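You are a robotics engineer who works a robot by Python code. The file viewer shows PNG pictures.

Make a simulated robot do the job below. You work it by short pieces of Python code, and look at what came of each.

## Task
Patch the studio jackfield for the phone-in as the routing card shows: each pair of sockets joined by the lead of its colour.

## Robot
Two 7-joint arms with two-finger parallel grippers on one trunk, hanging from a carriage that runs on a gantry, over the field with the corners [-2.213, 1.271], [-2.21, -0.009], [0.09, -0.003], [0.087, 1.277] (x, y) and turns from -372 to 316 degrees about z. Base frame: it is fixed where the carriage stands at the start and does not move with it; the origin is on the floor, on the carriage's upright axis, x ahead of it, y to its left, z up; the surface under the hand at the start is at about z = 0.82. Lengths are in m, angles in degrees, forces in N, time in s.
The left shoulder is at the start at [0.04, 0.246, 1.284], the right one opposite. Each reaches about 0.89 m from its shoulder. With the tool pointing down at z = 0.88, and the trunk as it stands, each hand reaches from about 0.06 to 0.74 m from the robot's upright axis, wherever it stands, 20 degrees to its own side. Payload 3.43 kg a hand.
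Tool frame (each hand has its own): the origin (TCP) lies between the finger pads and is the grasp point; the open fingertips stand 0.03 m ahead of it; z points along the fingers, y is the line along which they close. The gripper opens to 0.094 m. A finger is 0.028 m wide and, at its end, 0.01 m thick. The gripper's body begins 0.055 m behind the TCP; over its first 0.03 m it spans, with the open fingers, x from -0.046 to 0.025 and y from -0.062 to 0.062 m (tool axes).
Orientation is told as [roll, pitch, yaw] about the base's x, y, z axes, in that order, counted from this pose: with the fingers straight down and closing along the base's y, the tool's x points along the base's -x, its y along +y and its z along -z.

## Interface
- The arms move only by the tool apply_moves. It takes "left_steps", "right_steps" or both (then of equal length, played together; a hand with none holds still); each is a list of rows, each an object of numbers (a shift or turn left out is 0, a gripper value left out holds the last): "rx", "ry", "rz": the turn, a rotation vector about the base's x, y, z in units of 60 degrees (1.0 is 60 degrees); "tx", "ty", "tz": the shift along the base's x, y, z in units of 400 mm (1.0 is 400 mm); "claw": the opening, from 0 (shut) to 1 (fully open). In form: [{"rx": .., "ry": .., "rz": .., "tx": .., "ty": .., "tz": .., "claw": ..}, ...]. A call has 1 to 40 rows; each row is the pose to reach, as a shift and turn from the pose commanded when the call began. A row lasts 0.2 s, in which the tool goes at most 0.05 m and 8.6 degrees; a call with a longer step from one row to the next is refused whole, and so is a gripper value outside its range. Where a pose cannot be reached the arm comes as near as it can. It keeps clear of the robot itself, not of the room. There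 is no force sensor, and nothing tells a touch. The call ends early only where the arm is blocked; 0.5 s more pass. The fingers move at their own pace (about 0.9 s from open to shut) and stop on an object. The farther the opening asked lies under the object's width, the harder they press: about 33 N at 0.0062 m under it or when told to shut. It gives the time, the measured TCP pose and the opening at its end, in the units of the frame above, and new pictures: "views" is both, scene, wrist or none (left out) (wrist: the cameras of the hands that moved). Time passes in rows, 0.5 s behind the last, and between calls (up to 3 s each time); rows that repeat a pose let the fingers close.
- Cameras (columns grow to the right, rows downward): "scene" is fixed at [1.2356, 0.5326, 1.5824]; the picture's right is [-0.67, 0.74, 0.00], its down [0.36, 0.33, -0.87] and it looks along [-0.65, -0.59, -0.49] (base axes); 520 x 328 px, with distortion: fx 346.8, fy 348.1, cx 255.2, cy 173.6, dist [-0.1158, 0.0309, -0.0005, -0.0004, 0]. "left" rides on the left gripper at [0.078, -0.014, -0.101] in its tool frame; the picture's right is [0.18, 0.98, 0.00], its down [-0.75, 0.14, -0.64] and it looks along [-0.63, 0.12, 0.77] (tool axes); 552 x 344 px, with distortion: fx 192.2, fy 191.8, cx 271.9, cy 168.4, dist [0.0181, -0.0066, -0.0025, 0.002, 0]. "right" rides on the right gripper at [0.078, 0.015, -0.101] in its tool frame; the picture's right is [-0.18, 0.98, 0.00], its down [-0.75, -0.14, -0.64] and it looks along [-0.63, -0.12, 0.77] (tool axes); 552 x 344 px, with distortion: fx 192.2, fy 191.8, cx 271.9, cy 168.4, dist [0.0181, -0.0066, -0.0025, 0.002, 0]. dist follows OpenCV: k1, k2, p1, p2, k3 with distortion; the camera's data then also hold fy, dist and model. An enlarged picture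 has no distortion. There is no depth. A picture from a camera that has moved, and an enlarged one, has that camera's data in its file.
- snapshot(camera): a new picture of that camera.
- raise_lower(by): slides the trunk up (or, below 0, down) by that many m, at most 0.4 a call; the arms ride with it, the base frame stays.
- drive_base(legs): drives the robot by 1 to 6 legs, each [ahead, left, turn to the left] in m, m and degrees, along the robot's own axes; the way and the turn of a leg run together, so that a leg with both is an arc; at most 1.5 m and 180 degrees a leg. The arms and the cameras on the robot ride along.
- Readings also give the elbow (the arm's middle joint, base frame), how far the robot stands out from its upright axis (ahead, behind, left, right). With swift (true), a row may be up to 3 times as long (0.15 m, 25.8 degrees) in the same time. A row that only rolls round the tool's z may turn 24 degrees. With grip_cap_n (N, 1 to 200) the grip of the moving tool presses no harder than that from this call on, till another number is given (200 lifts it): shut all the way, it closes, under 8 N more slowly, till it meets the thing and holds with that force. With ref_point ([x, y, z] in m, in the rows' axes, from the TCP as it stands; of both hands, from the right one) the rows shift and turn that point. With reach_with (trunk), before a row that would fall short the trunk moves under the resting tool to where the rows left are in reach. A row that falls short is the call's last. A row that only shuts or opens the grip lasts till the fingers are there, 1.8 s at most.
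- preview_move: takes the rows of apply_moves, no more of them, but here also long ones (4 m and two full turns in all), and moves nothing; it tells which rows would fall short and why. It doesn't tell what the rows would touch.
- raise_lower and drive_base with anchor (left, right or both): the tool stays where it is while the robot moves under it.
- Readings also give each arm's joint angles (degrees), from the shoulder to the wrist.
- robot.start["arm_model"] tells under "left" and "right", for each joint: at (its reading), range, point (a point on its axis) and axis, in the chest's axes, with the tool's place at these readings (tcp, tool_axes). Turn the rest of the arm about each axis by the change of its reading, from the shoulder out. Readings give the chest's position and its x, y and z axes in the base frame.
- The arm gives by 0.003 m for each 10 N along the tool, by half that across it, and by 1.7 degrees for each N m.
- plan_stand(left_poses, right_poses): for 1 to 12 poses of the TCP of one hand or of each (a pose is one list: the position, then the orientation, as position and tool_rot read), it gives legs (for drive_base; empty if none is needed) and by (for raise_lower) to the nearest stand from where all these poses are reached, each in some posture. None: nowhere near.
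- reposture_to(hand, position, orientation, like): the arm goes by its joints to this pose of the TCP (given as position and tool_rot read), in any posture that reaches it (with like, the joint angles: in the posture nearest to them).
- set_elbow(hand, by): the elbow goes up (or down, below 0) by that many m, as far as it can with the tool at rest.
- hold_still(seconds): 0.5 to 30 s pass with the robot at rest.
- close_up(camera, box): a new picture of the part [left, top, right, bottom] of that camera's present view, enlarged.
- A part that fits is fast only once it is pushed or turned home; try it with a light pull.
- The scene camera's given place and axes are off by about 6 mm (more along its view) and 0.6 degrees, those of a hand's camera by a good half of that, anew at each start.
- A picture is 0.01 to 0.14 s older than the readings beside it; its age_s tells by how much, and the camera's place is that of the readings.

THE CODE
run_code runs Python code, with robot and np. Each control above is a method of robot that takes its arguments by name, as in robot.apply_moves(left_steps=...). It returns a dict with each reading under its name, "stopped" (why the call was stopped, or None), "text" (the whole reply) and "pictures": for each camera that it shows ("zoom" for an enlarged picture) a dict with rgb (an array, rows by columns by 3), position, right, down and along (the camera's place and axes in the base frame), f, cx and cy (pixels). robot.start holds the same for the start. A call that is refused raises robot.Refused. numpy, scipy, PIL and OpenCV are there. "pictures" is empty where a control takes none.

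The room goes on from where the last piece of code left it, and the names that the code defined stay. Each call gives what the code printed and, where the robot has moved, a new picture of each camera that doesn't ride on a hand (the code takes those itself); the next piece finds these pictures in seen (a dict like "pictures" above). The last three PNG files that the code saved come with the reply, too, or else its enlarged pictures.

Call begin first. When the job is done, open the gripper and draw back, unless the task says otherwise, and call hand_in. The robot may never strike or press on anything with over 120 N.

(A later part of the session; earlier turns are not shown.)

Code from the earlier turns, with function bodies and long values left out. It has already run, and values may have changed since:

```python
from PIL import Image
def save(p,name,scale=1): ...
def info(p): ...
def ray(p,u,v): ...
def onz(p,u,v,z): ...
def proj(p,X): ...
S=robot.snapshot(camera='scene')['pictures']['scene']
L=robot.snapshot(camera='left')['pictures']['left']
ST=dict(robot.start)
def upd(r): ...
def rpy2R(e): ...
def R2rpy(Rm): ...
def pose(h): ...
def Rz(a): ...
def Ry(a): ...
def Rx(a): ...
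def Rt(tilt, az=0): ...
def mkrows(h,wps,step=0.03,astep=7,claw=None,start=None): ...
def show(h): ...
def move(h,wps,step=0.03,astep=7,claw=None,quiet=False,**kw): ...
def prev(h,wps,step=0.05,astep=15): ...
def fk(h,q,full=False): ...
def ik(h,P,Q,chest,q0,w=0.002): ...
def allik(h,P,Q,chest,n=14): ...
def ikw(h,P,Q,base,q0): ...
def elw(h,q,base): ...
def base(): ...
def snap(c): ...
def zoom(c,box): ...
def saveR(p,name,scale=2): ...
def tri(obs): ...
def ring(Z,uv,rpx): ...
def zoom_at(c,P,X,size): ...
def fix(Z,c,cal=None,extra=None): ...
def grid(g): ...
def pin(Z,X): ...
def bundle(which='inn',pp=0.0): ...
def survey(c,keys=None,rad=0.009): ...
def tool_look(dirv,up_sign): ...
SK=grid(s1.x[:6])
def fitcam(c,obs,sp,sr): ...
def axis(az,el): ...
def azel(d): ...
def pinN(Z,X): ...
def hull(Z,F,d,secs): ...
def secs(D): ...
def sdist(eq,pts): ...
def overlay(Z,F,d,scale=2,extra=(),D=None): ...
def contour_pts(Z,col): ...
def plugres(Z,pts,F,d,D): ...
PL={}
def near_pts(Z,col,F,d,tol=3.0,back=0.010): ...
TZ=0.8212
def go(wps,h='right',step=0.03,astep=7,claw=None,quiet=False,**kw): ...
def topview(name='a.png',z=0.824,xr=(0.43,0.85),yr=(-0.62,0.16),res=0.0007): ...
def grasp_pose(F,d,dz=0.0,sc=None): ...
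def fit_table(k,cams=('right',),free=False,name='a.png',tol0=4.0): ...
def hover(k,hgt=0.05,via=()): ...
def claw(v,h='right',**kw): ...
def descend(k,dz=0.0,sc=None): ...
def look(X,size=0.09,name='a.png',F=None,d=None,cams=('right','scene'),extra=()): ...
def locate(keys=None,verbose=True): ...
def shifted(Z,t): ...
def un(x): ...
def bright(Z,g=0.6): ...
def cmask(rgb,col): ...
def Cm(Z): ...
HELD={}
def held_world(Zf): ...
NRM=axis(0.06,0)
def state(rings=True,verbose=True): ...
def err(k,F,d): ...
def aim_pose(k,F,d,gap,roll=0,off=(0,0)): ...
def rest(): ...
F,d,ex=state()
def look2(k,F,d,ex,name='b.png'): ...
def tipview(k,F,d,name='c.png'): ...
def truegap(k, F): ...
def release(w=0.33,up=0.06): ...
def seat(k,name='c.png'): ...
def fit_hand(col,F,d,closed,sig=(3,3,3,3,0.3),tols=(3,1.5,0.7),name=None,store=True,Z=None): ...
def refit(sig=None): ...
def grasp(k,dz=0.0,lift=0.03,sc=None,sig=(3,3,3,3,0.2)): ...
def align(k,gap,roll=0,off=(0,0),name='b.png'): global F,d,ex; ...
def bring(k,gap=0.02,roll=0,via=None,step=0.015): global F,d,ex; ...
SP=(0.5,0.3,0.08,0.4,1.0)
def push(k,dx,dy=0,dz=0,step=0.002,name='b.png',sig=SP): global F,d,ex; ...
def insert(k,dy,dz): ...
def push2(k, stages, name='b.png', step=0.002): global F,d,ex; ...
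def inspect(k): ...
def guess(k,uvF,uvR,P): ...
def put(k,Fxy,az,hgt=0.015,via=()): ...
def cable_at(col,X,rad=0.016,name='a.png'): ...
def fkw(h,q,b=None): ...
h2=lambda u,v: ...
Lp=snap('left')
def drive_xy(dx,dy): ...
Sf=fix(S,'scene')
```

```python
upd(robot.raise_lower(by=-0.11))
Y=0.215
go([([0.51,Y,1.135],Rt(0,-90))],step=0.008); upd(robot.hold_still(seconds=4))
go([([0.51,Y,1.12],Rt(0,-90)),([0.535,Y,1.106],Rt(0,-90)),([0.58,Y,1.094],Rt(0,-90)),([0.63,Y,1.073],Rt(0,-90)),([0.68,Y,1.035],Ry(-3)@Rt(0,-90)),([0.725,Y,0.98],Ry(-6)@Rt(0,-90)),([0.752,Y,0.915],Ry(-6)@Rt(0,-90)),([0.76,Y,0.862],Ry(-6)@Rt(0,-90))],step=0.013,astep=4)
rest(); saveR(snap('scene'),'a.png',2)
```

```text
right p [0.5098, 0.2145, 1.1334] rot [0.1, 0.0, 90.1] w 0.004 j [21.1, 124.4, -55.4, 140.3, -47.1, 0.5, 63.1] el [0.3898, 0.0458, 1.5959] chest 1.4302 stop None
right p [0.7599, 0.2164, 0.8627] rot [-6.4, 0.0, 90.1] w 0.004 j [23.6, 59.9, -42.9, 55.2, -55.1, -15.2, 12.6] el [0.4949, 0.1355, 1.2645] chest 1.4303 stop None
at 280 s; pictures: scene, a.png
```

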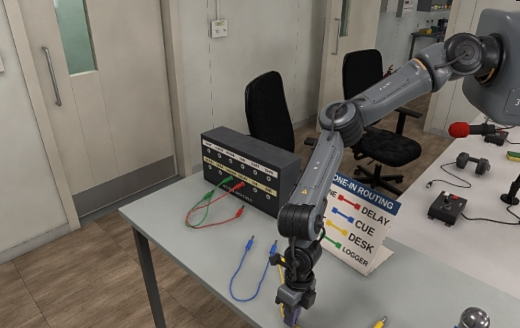

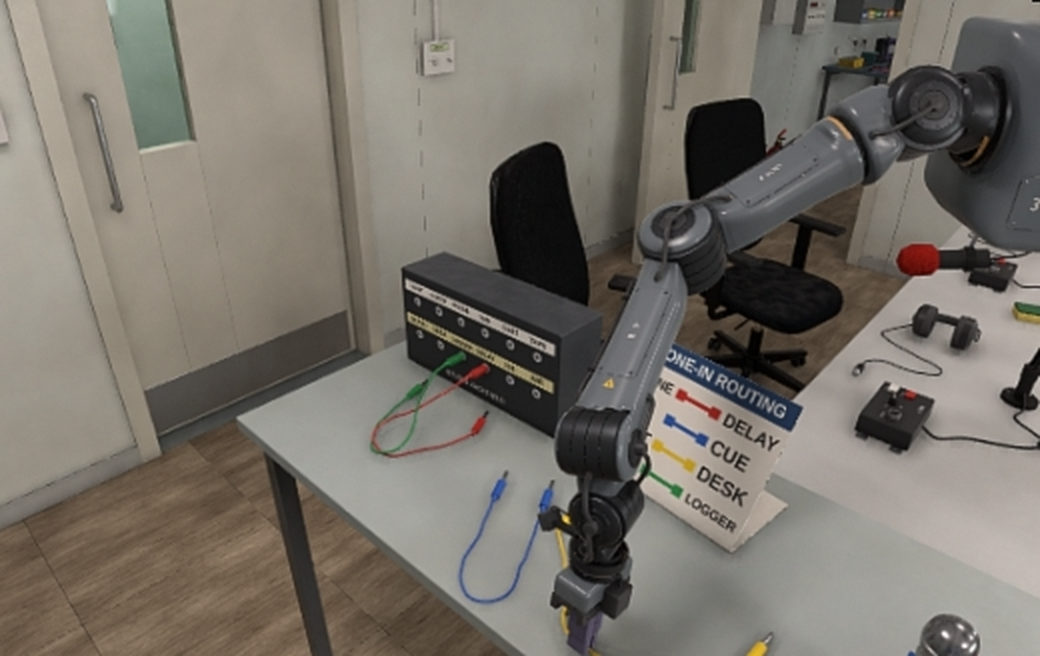

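```python
p,Q=pose('right'); go([([p[0]-0.01,p[1],0.8535],Q)],step=0.005); claw(0.25,grip_cap_n=200)
p,Q=pose('right'); go([(p+[0,0,0.04],Q),([0.66,0.2,1.1],Rt(-25,-10))],step=0.025); upd(robot.hold_still(seconds=2))
Pr=fix(snap('right'),'right'); saveR(Pr,'a.png',2)
```

```text
right p [0.7508, 0.2166, 0.8556] rot [-6.3, 0.0, 90.1] w 0.004 j [21.6, 60.0, -42.8, 56.6, -53.7, -15.1, 13.3] el [0.4911, 0.1315, 1.2637] chest 1.4303 stop None
right p [0.6616, 0.199, 1.0969] rot [-0.2, 25.2, 169.7] w 0.0238 j [11.2, 113.2, -50.8, 124.3, -35.4, -23.3, -25.2] el [0.4363, 0.0457, 1.5445] chest 1.4302 stop None
at 287 s; pictures: scene, a.png
```

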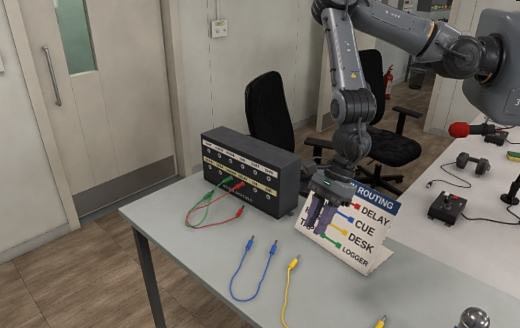

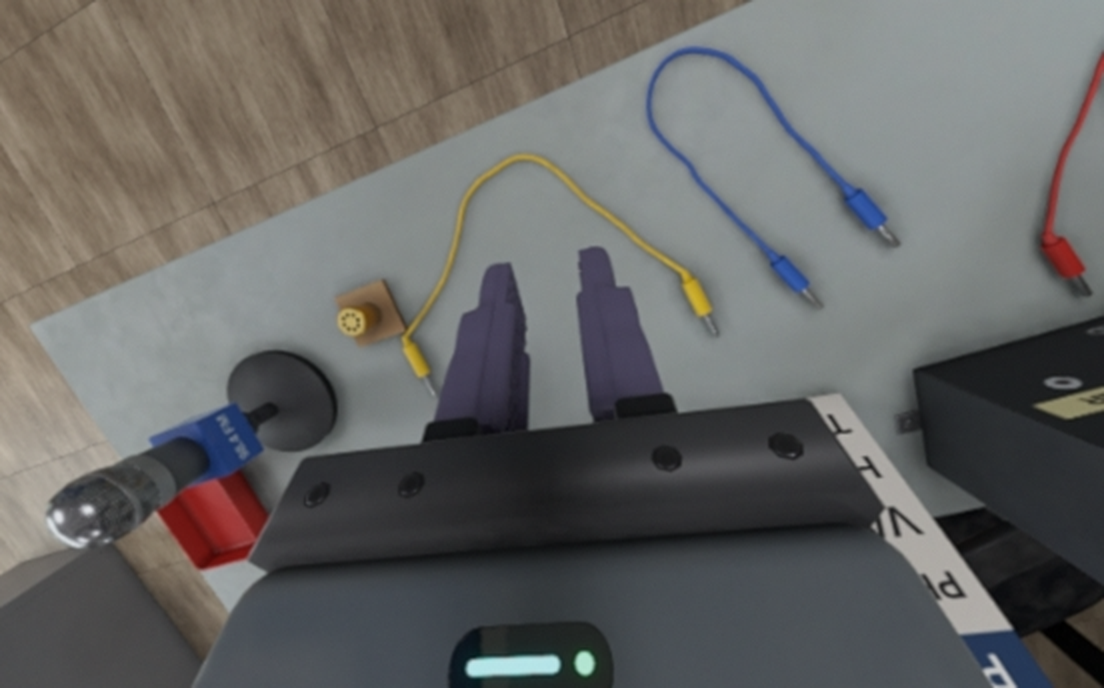

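```python
print('before',[onz(L,*h2(u,v),0.835).round(3) for u,v in ((523,187),(562,191),(519,226),(557,230))])
print('now',[onz(Pr,*h2(u,v),0.835).round(3) for u,v in ((403,330),(358,345),(384,280),(336,301))])
print('yellow',[onz(Pr,*h2(u,v),0.8287).round(3) for u,v in ((705,315),(689,280),(424,375),(408,342),(525,157))])
saveR(zoom('right',[150,120,240,210]),'a.png',1.5)
go([([0.62,0.2,1.15],Rt(5,0))]); drive_xy(0.0,-0.484); show('right')
```

```text
before [array([0.653, 0.389, 0.835]), array([0.649, 0.447, 0.835]), array([0.713, 0.392, 0.835]), array([0.709, 0.452, 0.835])]
now [array([0.657, 0.387, 0.835]), array([0.658, 0.443, 0.835]), array([0.712, 0.383, 0.835]), array([0.709, 0.443, 0.835])]
yellow [array([0.567, 0.085, 0.829]), array([0.607, 0.09 , 0.829]), array([0.601, 0.39 , 0.829]), array([0.642, 0.391, 0.829]), array([0.77 , 0.203, 0.829])]
right p [0.6204, 0.2003, 1.1528] rot [0.1, -4.9, -179.8] w 0.0238 j [7.6, 117.1, -35.5, 116.6, -57.5, 17.0, -35.3] el [0.4367, 0.0619, 1.5722] chest 1.4302 stop None
[0.0785, 0.0158, 35.4] [0.075, 0.013, 1.4298] None
right p [0.619, -0.2725, 1.1524] rot [0.0, -4.8, -179.7] w 0.0238 j [7.6, 117.2, -35.5, 116.6, -57.5, 16.9, -35.2] el [0.4348, -0.4151, 1.5696] chest 1.4298 stop None
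at 291 s; pictures: scene, a.png
```

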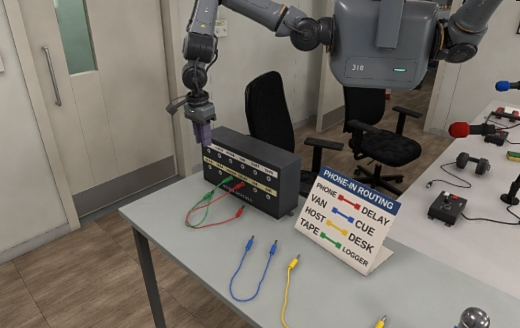

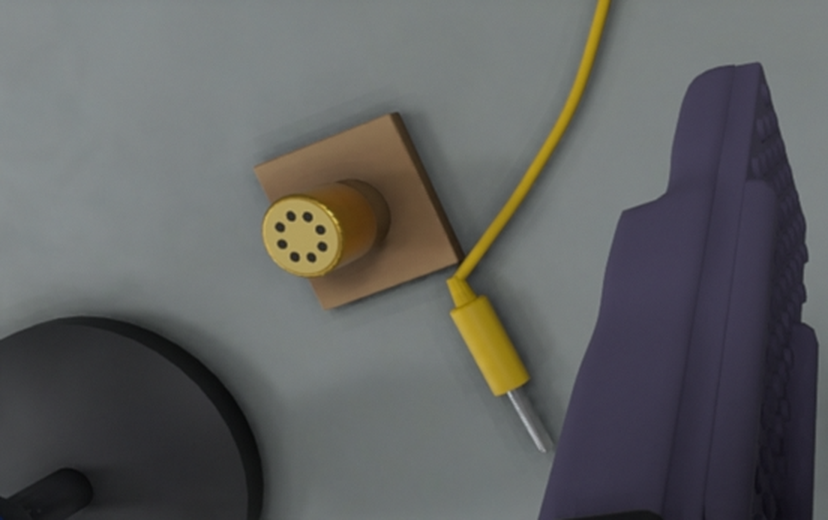

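```python
go([([0.60,-0.33,1.06],Rt(-20,0))]); rest(); Pf,ex,n=locate(); Pr=fix(Pf,'right',np.zeros(6),ex); saveR(Pr,'b.png',2); topview('a.png')
```

```text
right p [0.5988, -0.3297, 1.0601] rot [0.1, 20.0, 180.0] w 0.0238 j [16.4, 118.0, -73.6, 124.8, -16.5, -16.9, -46.5] el [0.4109, -0.4344, 1.5641] chest 1.4299 stop None
locate [] [0. 0. 0. 0. 0. 0.] rms None
at 293 s; pictures: scene, b.png, a.png
```

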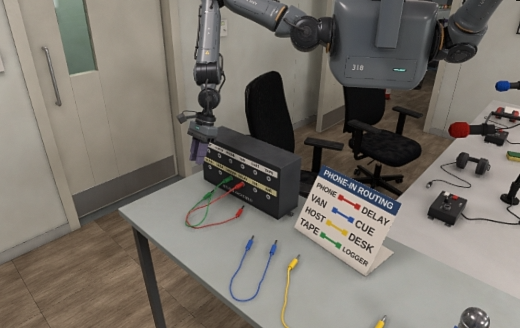

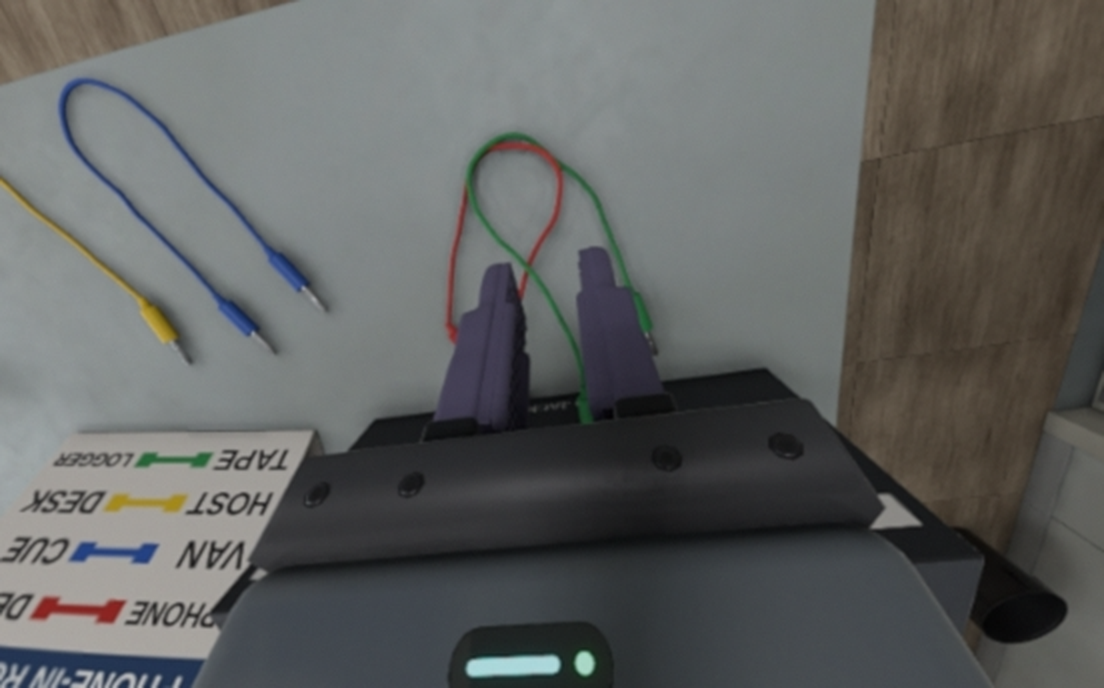

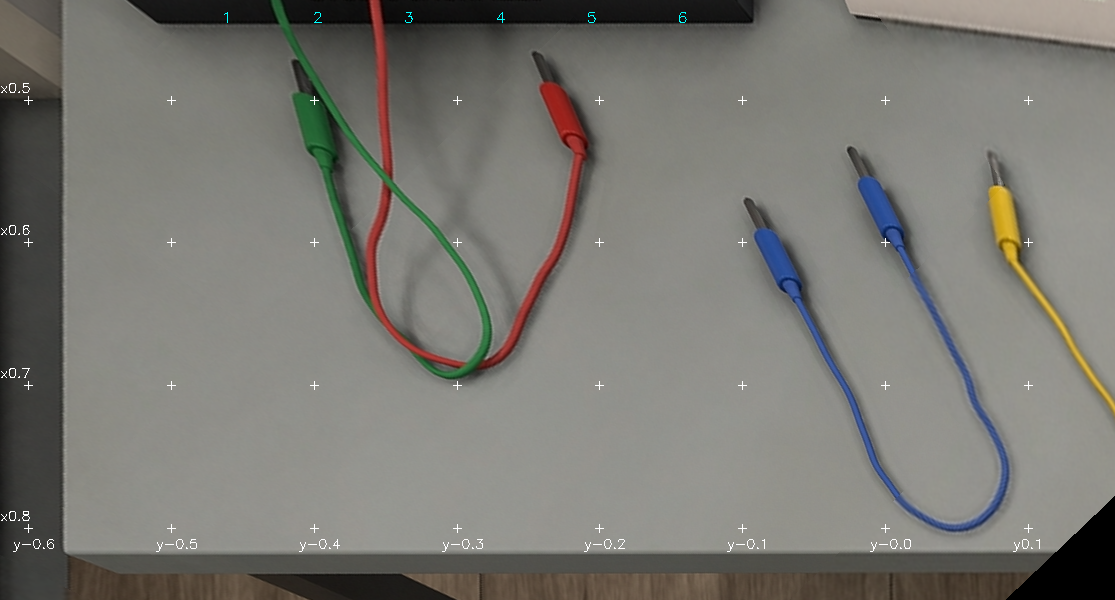

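```python
PL['g1'].update(F=np.array([0.505,-0.395,0.8287]),d=axis(12,0))
fit_table('g1',('scene',),tol0=7)
def hover(k,hgt=0.05,via=(),cl=0.36):
    g,Q=grasp_pose(PL[k]['F'],PL[k]['d'])
    go(list(via)+[(g+[0,0,hgt],Q)],claw=cl); rest()
g,Q=grasp_pose(PL['g1']['F'],PL['g1']['d'])
hover('g1',0.035,[(g+[0.01,0,0.13],Q)],0.32); locate(); fit_table('g1',('right','scene'))
```

```text
g1 F [ 0.5048 -0.3947  0.8287] az,el [ 8.4 -0. ] moved mm [-0.2  0.3 -0. ] med 0.59 [29]
right p [0.5386, -0.3918, 0.8931] rot [-0.3, -21.8, -171.9] w 0.0298 j [3.6, 82.9, -55.1, 79.8, -58.4, 8.9, -70.3] el [0.4629, -0.4226, 1.365] chest 1.4298 stop None
locate ['B5', 'T5', 'B6'] [ 0.2  -0.04  0.94 -0.01  0.07 -0.02] rms 0.011
g1 F [ 0.5071 -0.3987  0.8287] az,el [15.  0.] moved mm [ 2.3 -4.  -0. ] med 0.55 [165, 29]
at 297 s; pictures: scene, a.png
```

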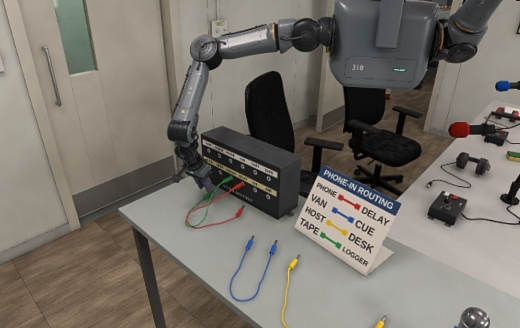

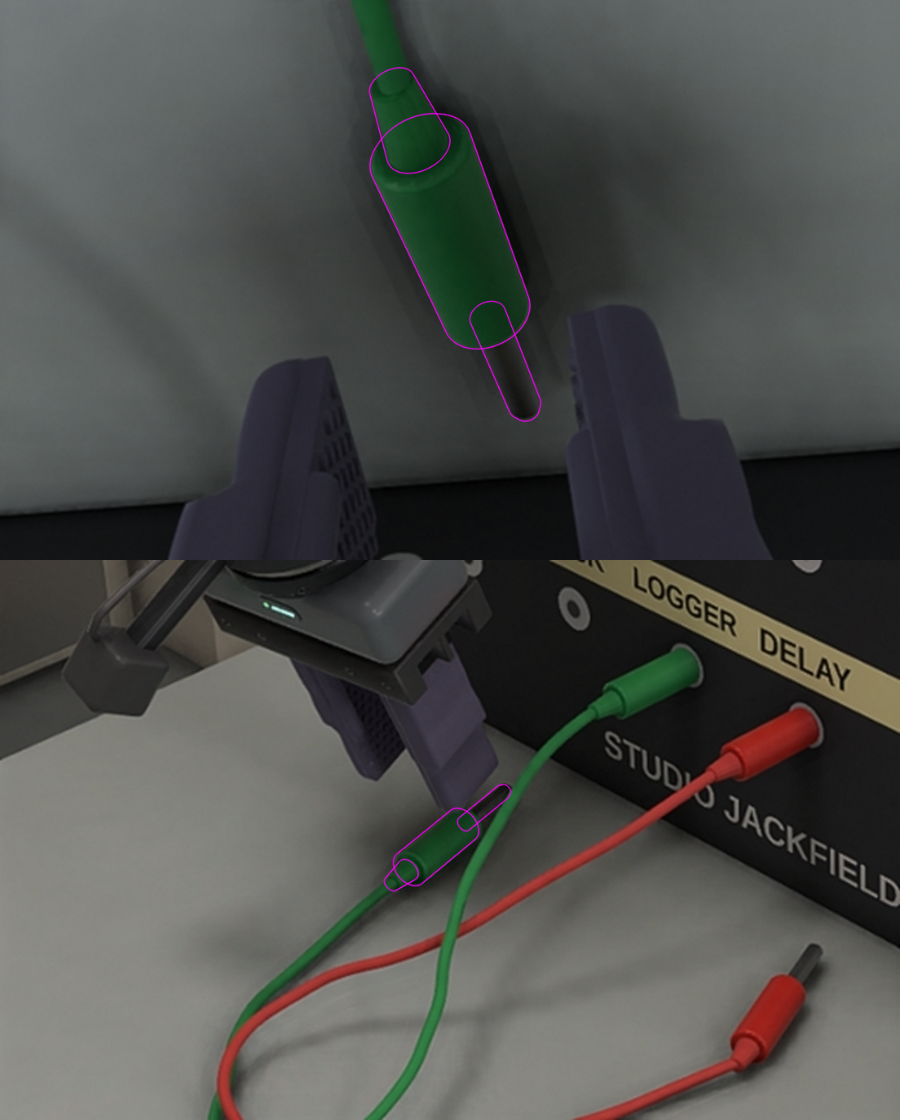

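```python
FC0=np.array([5.8,-10.3,169.3])/1000
def grasp(k,dz=0.0,lift=0.03,sc=None,sig=(3,3,3,3,0.2)):
    descend(k,dz+0.001,sc); rest(); col=PL[k]['col']
    i1=fit_hand(col,PL[k]['F'],PL[k]['d'],False,sig)
    Z=fix(snap('right'),'right'); dv=Cm(Z)@(HELD['Fc']-FC0); print('trim',(dv*1000).round(1))
    if np.linalg.norm(dv)>0.0008:
        assert np.linalg.norm(dv)<0.007
        F_,d_=held_world(Z); p,Q=pose('right'); go([(p+dv,Q)],step=0.002,quiet=True); rest()
        i1=fit_hand(col,F_,d_,False,sig)
    claw(0.0); upd(robot.hold_still(seconds=0.6)); print('width',ST['right_width'])
    i2=fit_hand(col,None,None,True,(0.1,2,0.2,2,0.4),(2,1.0,0.6))
    assert 0.012<ST['right_width']<0.0155
    p,Q=pose('right'); go([(p+[0,0,lift],Q)],step=0.01,quiet=True); rest()
    i3=refit()
    Image.fromarray(np.hstack([i1,i2,i3])).save('a.png')
grasp('g1',lift=0.012)
put('g1',(0.52,-0.51),10,hgt=0.012)
go([([0.56,-0.42,1.12],Rt(10,0))]); upd(robot.hold_still(seconds=1.5)); topview('b.png')
```

```text
right p [0.5377, -0.3896, 0.855] rot [0.1, -21.9, -165.1] w 0.0298 j [6.3, 76.3, -56.5, 73.1, -60.1, 3.5, -79.2] el [0.4588, -0.4113, 1.3264] chest 1.4299 stop None
target [ 0.5381 -0.3904  0.8559]
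fit [ 2.41 -0.76 -0.72 -0.    0.18 -0.01] n 376 med 0.09 Fc [  5.7 -11.3 171.6] tool F [-21.7   0.   37.8] tilt 21.7
trim [-1.6 -0.2 -1.9]
fit [ 0.08  0.66 -0.85  0.04  0.22 -0.01] n 374 med 0.09 Fc [  5.8  -9.6 169.6] tool F [-20.1   1.5  37. ] tilt 21.5
width 0.0133
fit [ 0.01  0.26  0.08 -0.7   0.06 -0.  ] n 93 med 0.05 Fc [  5.8  -9.5 169.5] tool F [-19.4   2.5  36.3] tilt 21.5
fit [-0.04  0.01 -0.04  0.09  0.38 -0.07] n 91 med 0.07 Fc [  5.8  -9.5 169.4] tool F [-19.9   0.5  36.3] tilt 21.0
right p [0.5502, -0.5019, 0.8542] rot [0.0, -22.0, -169.9] w 0.0133 j [7.3, 72.7, -60.8, 47.3, -60.0, 17.1, -94.7] el [0.4584, -0.404, 1.308] chest 1.4298 stop None
right p [0.5579, -0.4177, 1.1187] rot [0.2, -9.9, -179.9] w 0.0283 j [11.6, 124.7, -65.5, 110.9, -41.0, 22.9, -52.0] el [0.403, -0.4188, 1.5992] chest 1.4293 stop None
at 311 s; pictures: scene, a.png, b.png
```

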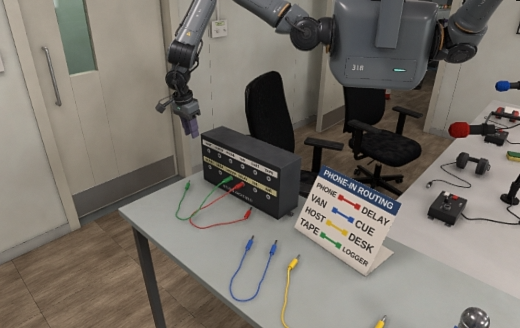

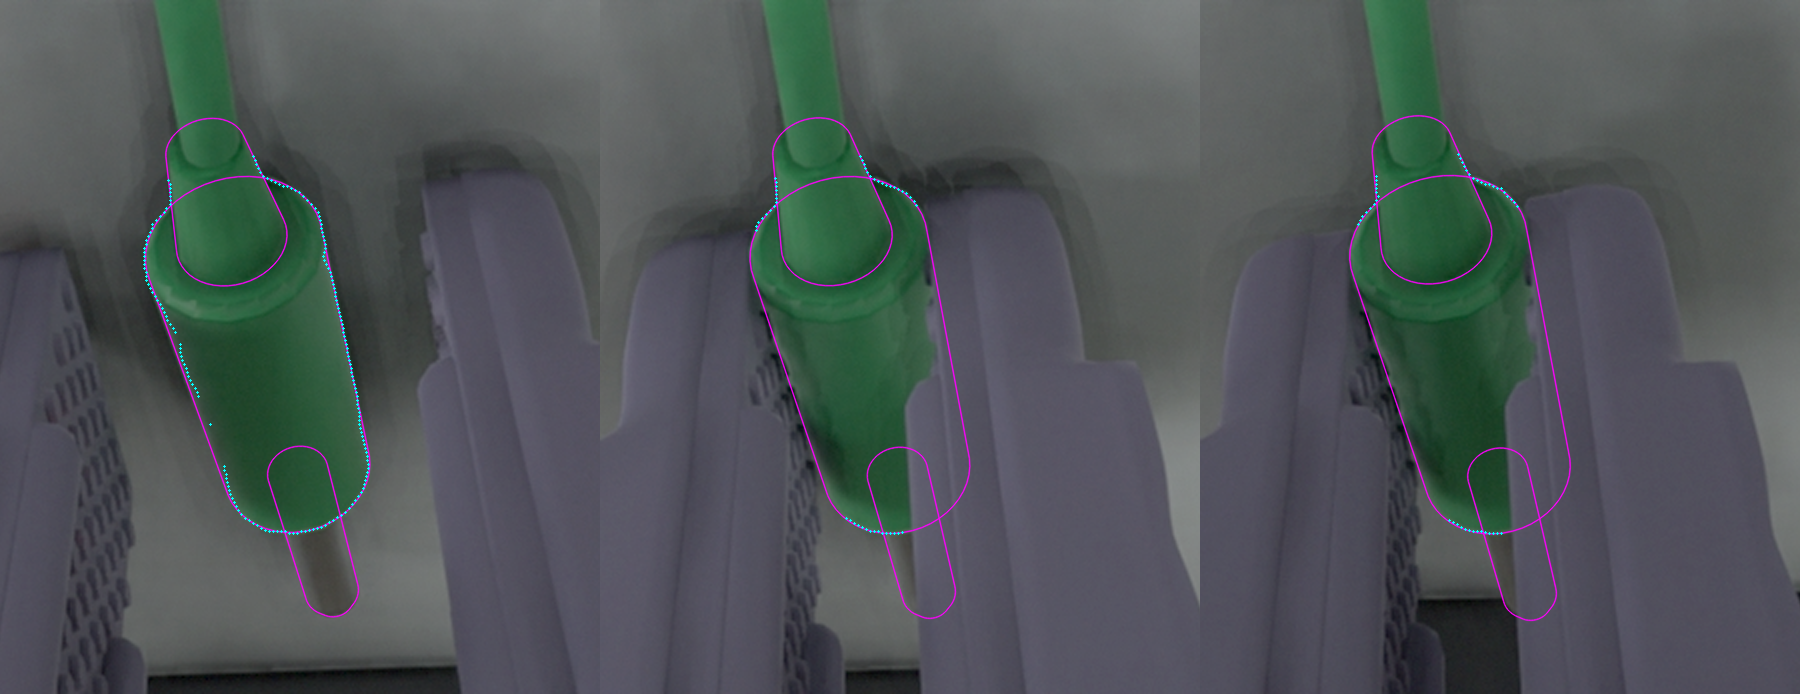

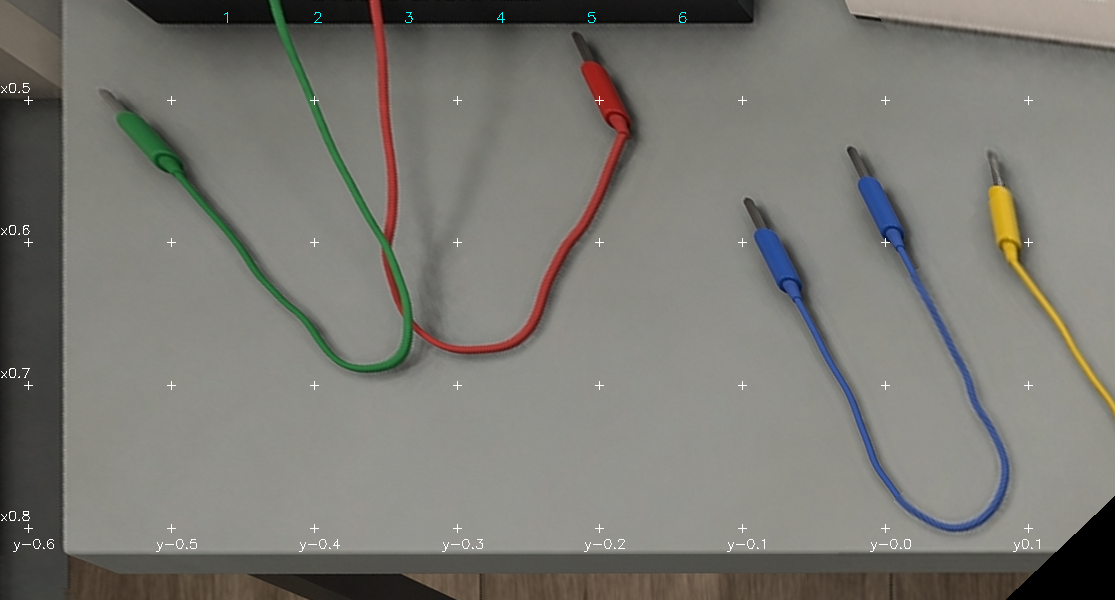

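```python
PL['r2'].update(F=np.array([0.482,-0.202,0.8287]),d=axis(23,0))
fit_table('r2',('scene',),tol0=7)
g,Q=grasp_pose(PL['r2']['F'],PL['r2']['d'])
hover('r2',0.035,[([0.56,-0.26,1.02],Rt(15,10)),(g+[0.02,0,0.10],Q)],0.34); fit_table('r2',('right','scene'))
```

```text
r2 F [ 0.4841 -0.1996  0.8287] az,el [25.6  0. ] moved mm [2.1 2.4 0. ] med 0.61 [58]
right p [0.5122, -0.188, 0.8925] rot [0.0, -22.2, -154.3] w 0.0323 j [34.8, 67.3, -75.0, 95.1, -73.4, -10.3, -56.9] el [0.5038, -0.356, 1.3053] chest 1.4289 stop None
r2 F [ 0.4845 -0.1993  0.8287] az,el [25.5  0. ] moved mm [0.4 0.4 0. ] med 1.06 [169, 59]
at 315 s; pictures: scene, a.png
```

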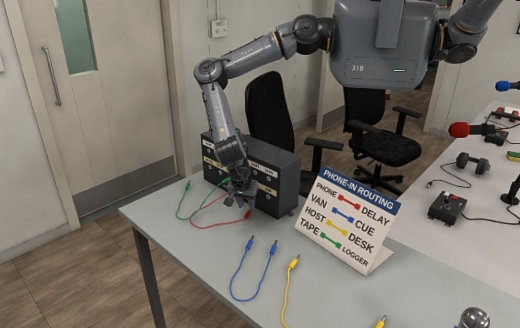

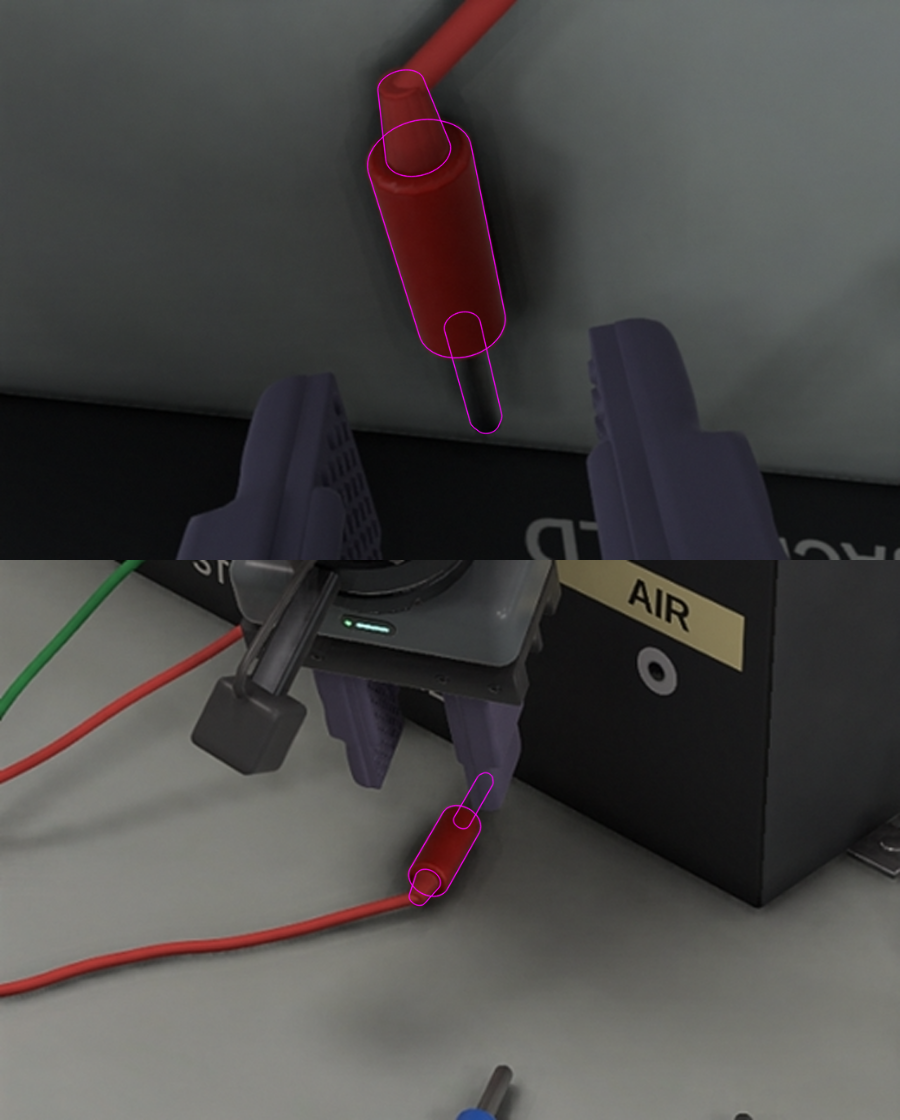

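```python
grasp('r2')
bring('T3',via=lambda p,Q,pa,Qa:[(np.array([0.535,-0.2,0.93]),Qa),(np.array([0.535,-0.24,pa[2]-0.01]),Qa)])
saveR(zoom('scene',[135,120,290,250]),'c.png',2)
```

```text
right p [0.5154, -0.1859, 0.8578] rot [0.0, -22.1, -154.8] w 0.0323 j [33.4, 63.2, -76.0, 88.1, -70.3, -10.8, -60.0] el [0.5021, -0.3386, 1.2793] chest 1.4289 stop None
target [ 0.5135 -0.1855  0.8559]
fit [-2.14  0.46  0.67 -0.18  0.02 -0.01] n 380 med 0.11 Fc [  5.2 -11.2 168.6] tool F [-18.4  -0.7  38. ] tilt 22.1
trim [ 0.9  0.8 -0.5]
fit [ 0.29  0.11  1.37  0.04  0.09 -0.01] n 379 med 0.13 Fc [  4.9  -9.7 169.5] tool F [-20.6   0.9  33.3] tilt 22.0
width 0.0133
fit [-0.01  1.41 -0.09 -0.4  -0.16 -0.  ] n 83 med 0.06 Fc [  6.1 -10.  169.4] tool F [-20.5   2.2  33.4] tilt 22.1
fit [-0.   -0.14 -0.   -0.29  0.84 -0.18] n 93 med 0.04 Fc [  5.9  -9.7 169.3] tool F [-21.4   0.2  36. ] tilt 21.3
right p [0.5304, -0.3345, 1.0011] rot [0.2, -21.4, -179.3] w 0.0133 j [28.2, 97.6, -71.0, 103.8, -63.5, 11.1, -50.1] el [0.4509, -0.4409, 1.4446] chest 1.4289 stop None
fit [-0.05 -0.16 -0.04  0.14  0.11 -0.16] n 91 med 0.04 Fc [  5.8  -9.7 169.3] tool F [-21.5  -1.   36.5] tilt 21.2
locate ['B1', 'T1', 'B2', 'T2', 'B5', 'T5', 'B6', 'T6'] [ 0.52  0.28  0.15 -0.   -0.01 -0.04] rms 0.028
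T3: tip gap 21.8  dy 0.51 dz -1.02 | face gap 51.5 dy 0.79 dz -1.12 | az,el [0.54 0.2 ]
at 326 s; pictures: scene, a.png, b.png, c.png
```

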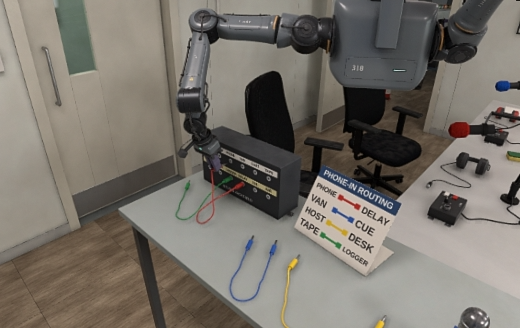

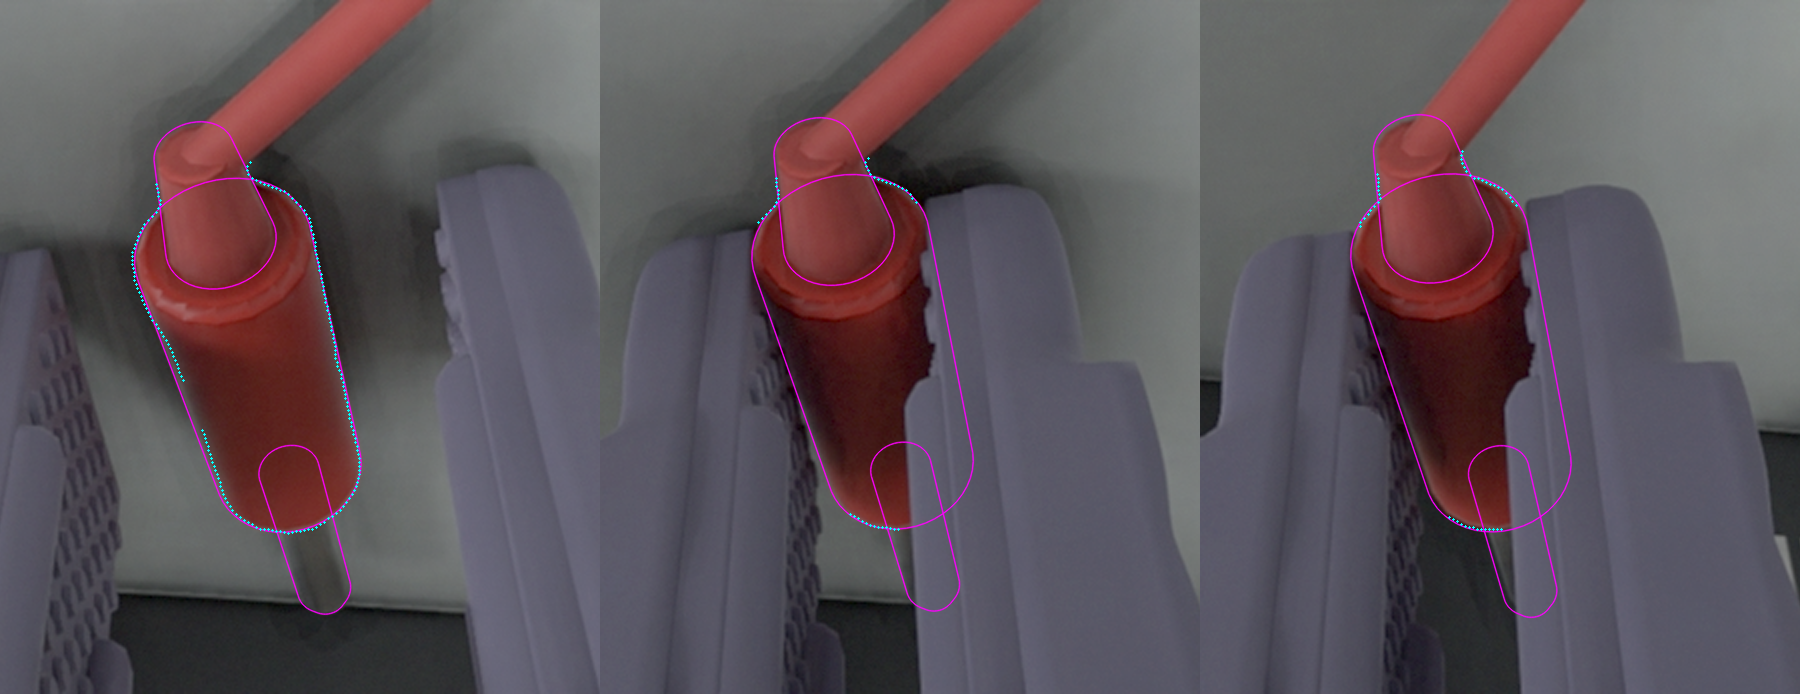

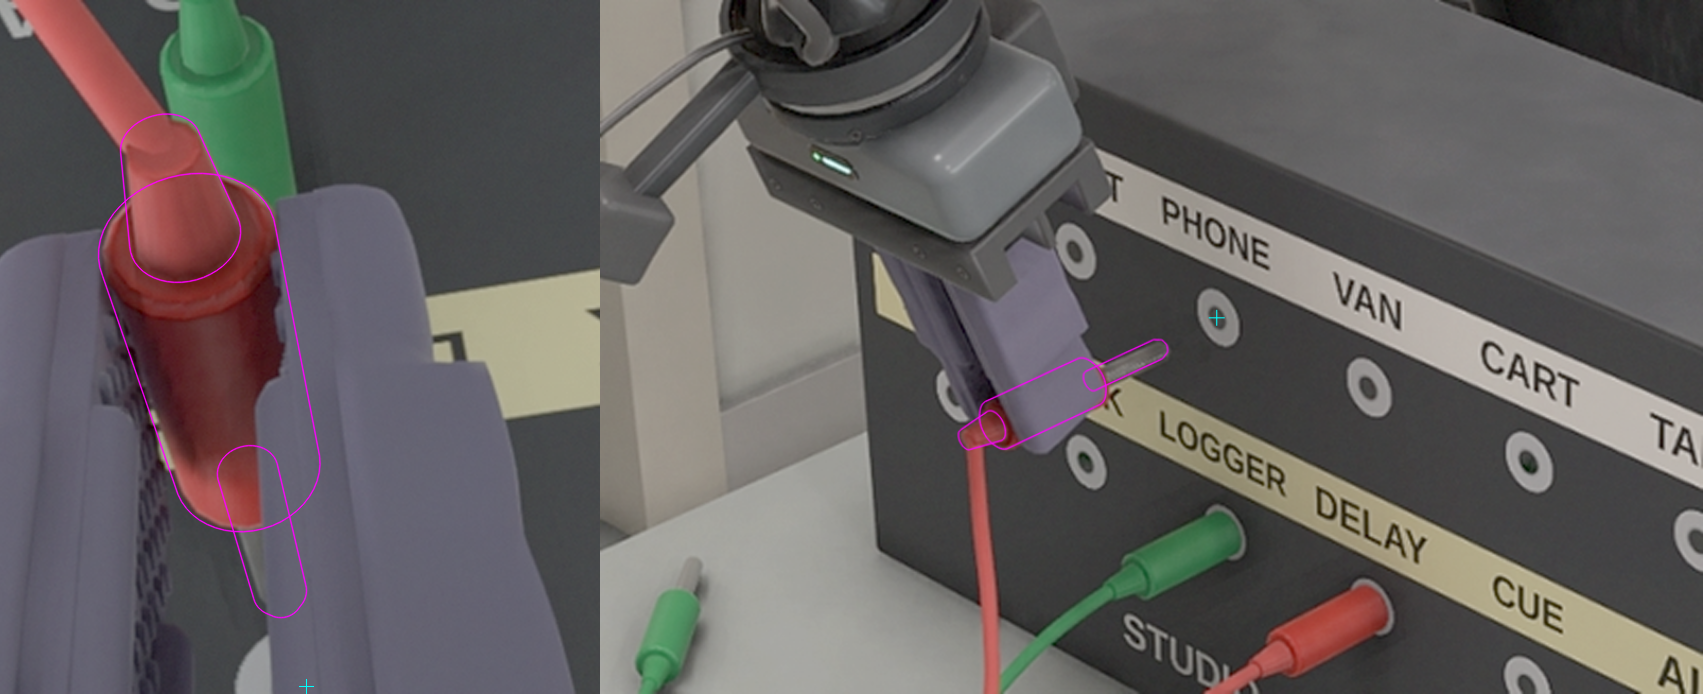

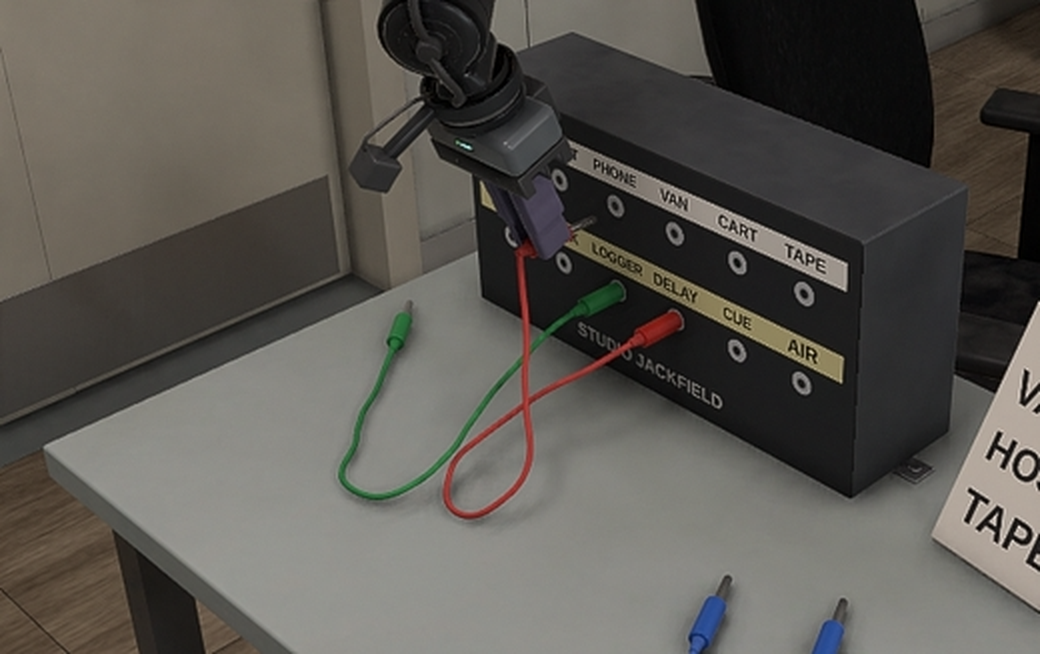

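```python
align('T3',0.005); tipview('T3',F,d)
```

```text
fit [-0.    0.01 -0.    0.02 -0.03 -0.15] n 90 med 0.05 Fc [  5.8  -9.7 169.3] tool F [-20.6  -0.7  36.1] tilt 21.2
locate ['B1', 'T1', 'B2', 'T2', 'T4', 'B5', 'T5', 'B6', 'T6'] [ 0.48 -0.2  -0.42 -0.07 -0.01  0.06] rms 0.03
T3: tip gap 5.2  dy 0.53 dz 0.90 | face gap 34.9 dy 0.54 dz 1.00 | az,el [ 0.04 -0.19]
at 327 s; pictures: scene, b.png, c.png
```

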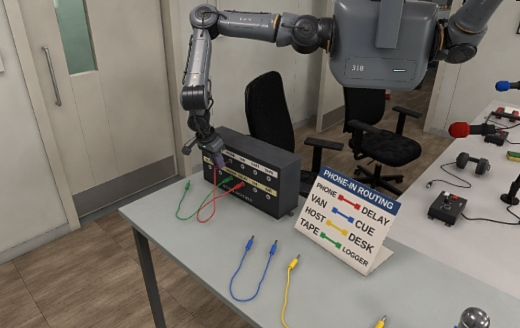

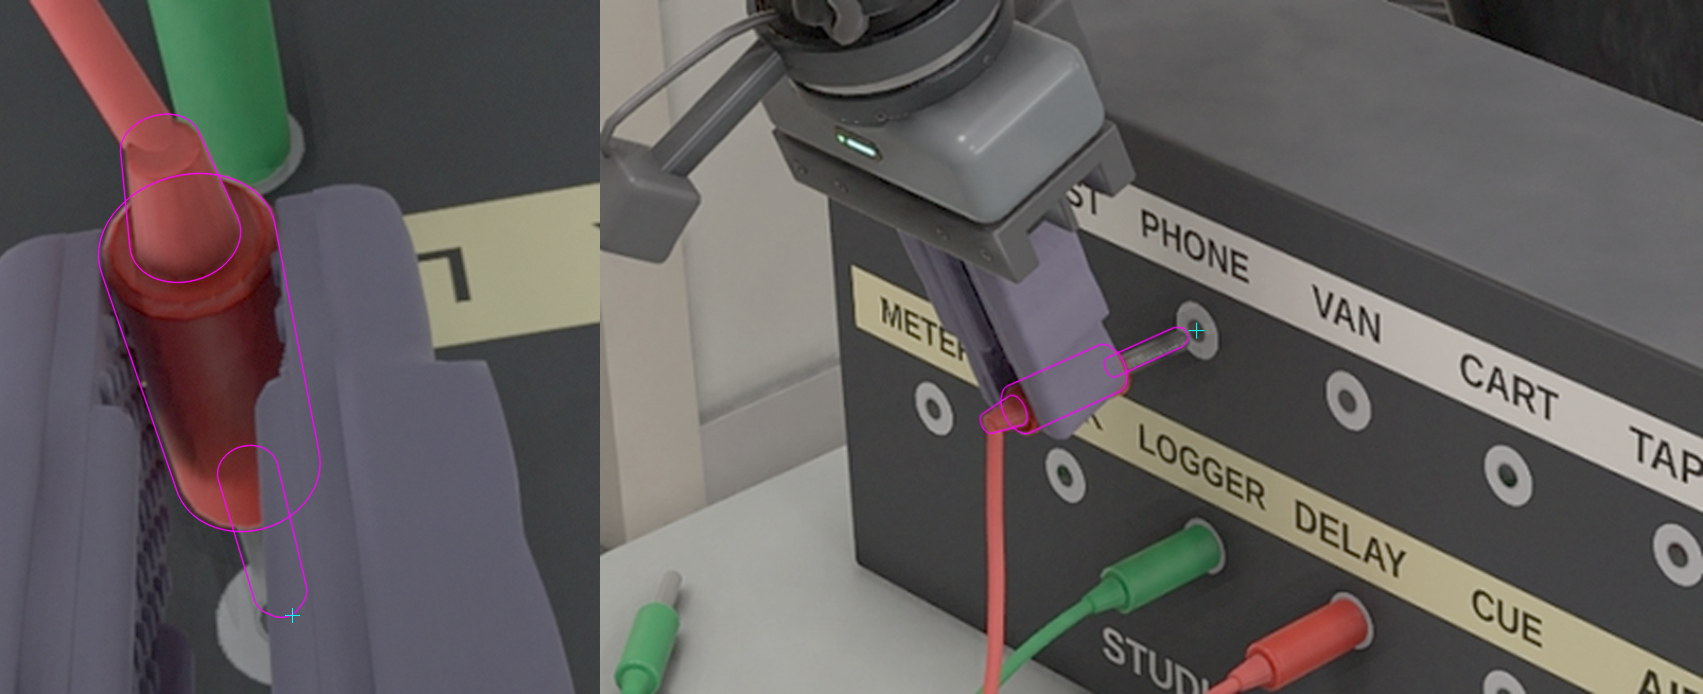

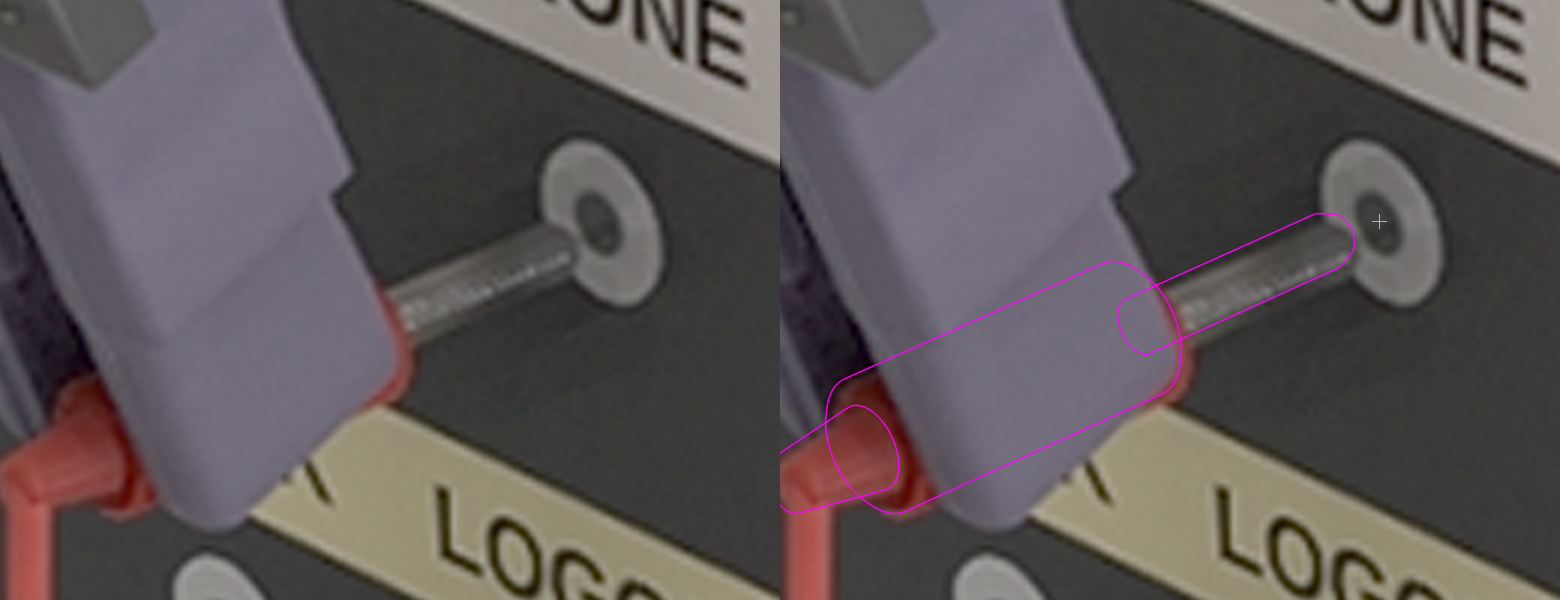

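```python
def push2(k,stages,name='b.png',step=0.002,roll=0):
    global F,d,ex
    p,Q=pose('right'); w=[]; Rr0=Rx(roll)
    for dx,dy,dz,a in stages:
        Rr=Rr0@Ry(a)@Rr0.T; w.append((SK[k]+Rr@(p-SK[k])+NRM*dx/1000+Rr0@np.array([0,dy,dz])/1000,Rr@Q))
    go(w,step=step,astep=1,quiet=True); rest()
    refit(SP); F,d,ex=state(verbose=False); e=err(k,F,d); look2(k,F,d,ex,name); g=truegap(k,F); print('   real gap %.2f'%g,ST['right_position'],ST['right_tool_rot']); return g
def truegap(k,F):
    c=fix(snap('right'),'right')['position']; v=F-c; up=Rx(ROLL)[:,2]; G=F+v*((SK[k]-F)@up)/(v@up); return (G-SK[k])[0]*1000
ROLL=0
def insert(k,dy,dz,a0,g0):
    # dy,dz in base axes; g0: true face gap now
    l=Rx(ROLL).T@np.array([0,dy,dz]); dy,dz=l[1],l[2]
    g=push2(k,[(0.5,dy,dz,a0),(1.5,dy,dz,a0),(g0-23,dy,dz,a0)],roll=ROLL); cmd=23
    if g-cmd>3.5: print('NOT ENTERING'); push2(k,[(-(g0-23),0,0,0)]); return False
    g=push2(k,[(11,0,0,0),(25,0,-0.7,1.7)],roll=ROLL); cmd=-2; print('cmd',cmd)
    if g>7:
        g=push2(k,[(4,0,-0.3,0.7)],roll=ROLL); cmd=-6; print('cmd',cmd)
        if g>7: print('STUCK'); push2(k,[(-15,0,0.8,-2.0)],roll=ROLL); return False
        g=push2(k,[(6,0,0.3,-0.7)],roll=ROLL); cmd=-12
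    else: g=push2(k,[(10,0,0,0)],roll=ROLL); cmd=-12
    print('cmd',cmd,'gap',g)
    if g>0.5: print('NOT HOME'); push2(k,[(-10,0,0.6,-1.4)],roll=ROLL); return False
    g2=push2(k,[(-11,0,0.6,-1.4),(-14,0,0.7,-1.7)],roll=ROLL); push2(k,[(3,0,0,0)],roll=ROLL)
    return g2<0.8
ok=insert('T3',-0.5,-0.1,0.6,33.6); print(ok)
```

```text
fit [ 0.31  0.19  0.   -0.14 -1.2   0.04] n 90 med 0.07 Fc [  6.  -10.  169.8] tool F [-20.8   0.5  36.8] tilt 22.4
T3: tip gap -6.2  dy 0.24 dz 0.29 | face gap 23.5 dy 0.02 dz 0.58 | az,el [-0.43 -0.56]
   real gap 22.53 [0.5023, -0.3339, 1.0036] [0.1, -21.8, -180.0]
fit [0.15 0.   0.01 0.07 0.7  0.07] n 94 med 0.06 Fc [  6.   -9.7 169.8] tool F [-21.9   0.6  36.7] tilt 21.5
T3: tip gap -23.7  dy 0.19 dz 0.82 | face gap 6.0 dy -0.03 dz 0.36 | az,el [-0.43  0.89]
   real gap 5.40 [0.4853, -0.3351, 1.0029] [-0.3, -22.5, -179.9]
cmd -2
fit [-0.31  0.02 -0.    0.09  1.28 -0.24] n 91 med 0.05 Fc [  6.1  -9.4 169.2] tool F [-19.3   1.7  35.1] tilt 20.4
T3: tip gap -29.4  dy 0.11 dz 1.86 | face gap 0.3 dy 0.01 dz 1.21 | az,el [-0.18  1.24]
   real gap -1.70 [0.4782, -0.3335, 1.002] [-0.2, -21.6, -179.8]
cmd -12 gap -1.7027091863504595
fit [-0.04  0.03  0.    0.17  0.58 -0.3 ] n 94 med 0.06 Fc [  6.2  -9.2 169. ] tool F [-20.7   2.7  34.8] tilt 19.9
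T3: tip gap -29.2  dy -0.07 dz 2.53 | face gap 0.4 dy -0.12 dz 1.21 | az,el [-0.1   2.53]
   real gap -1.61 [0.4786, -0.3335, 1.0013] [-0.2, -22.4, -180.0]
fit [-0.04 -0.    0.   -0.    0.13 -0.32] n 94 med 0.05 Fc [  6.2  -9.2 169. ] tool F [-21.8   1.   35. ] tilt 19.7
T3: tip gap -29.2  dy -0.08 dz 2.58 | face gap 0.5 dy -0.13 dz 1.37 | az,el [-0.1   2.34]
   real gap -1.75 [0.4785, -0.3335, 1.0016] [-0.1, -22.1, -180.0]
True
at 338 s; pictures: scene, b.png
```

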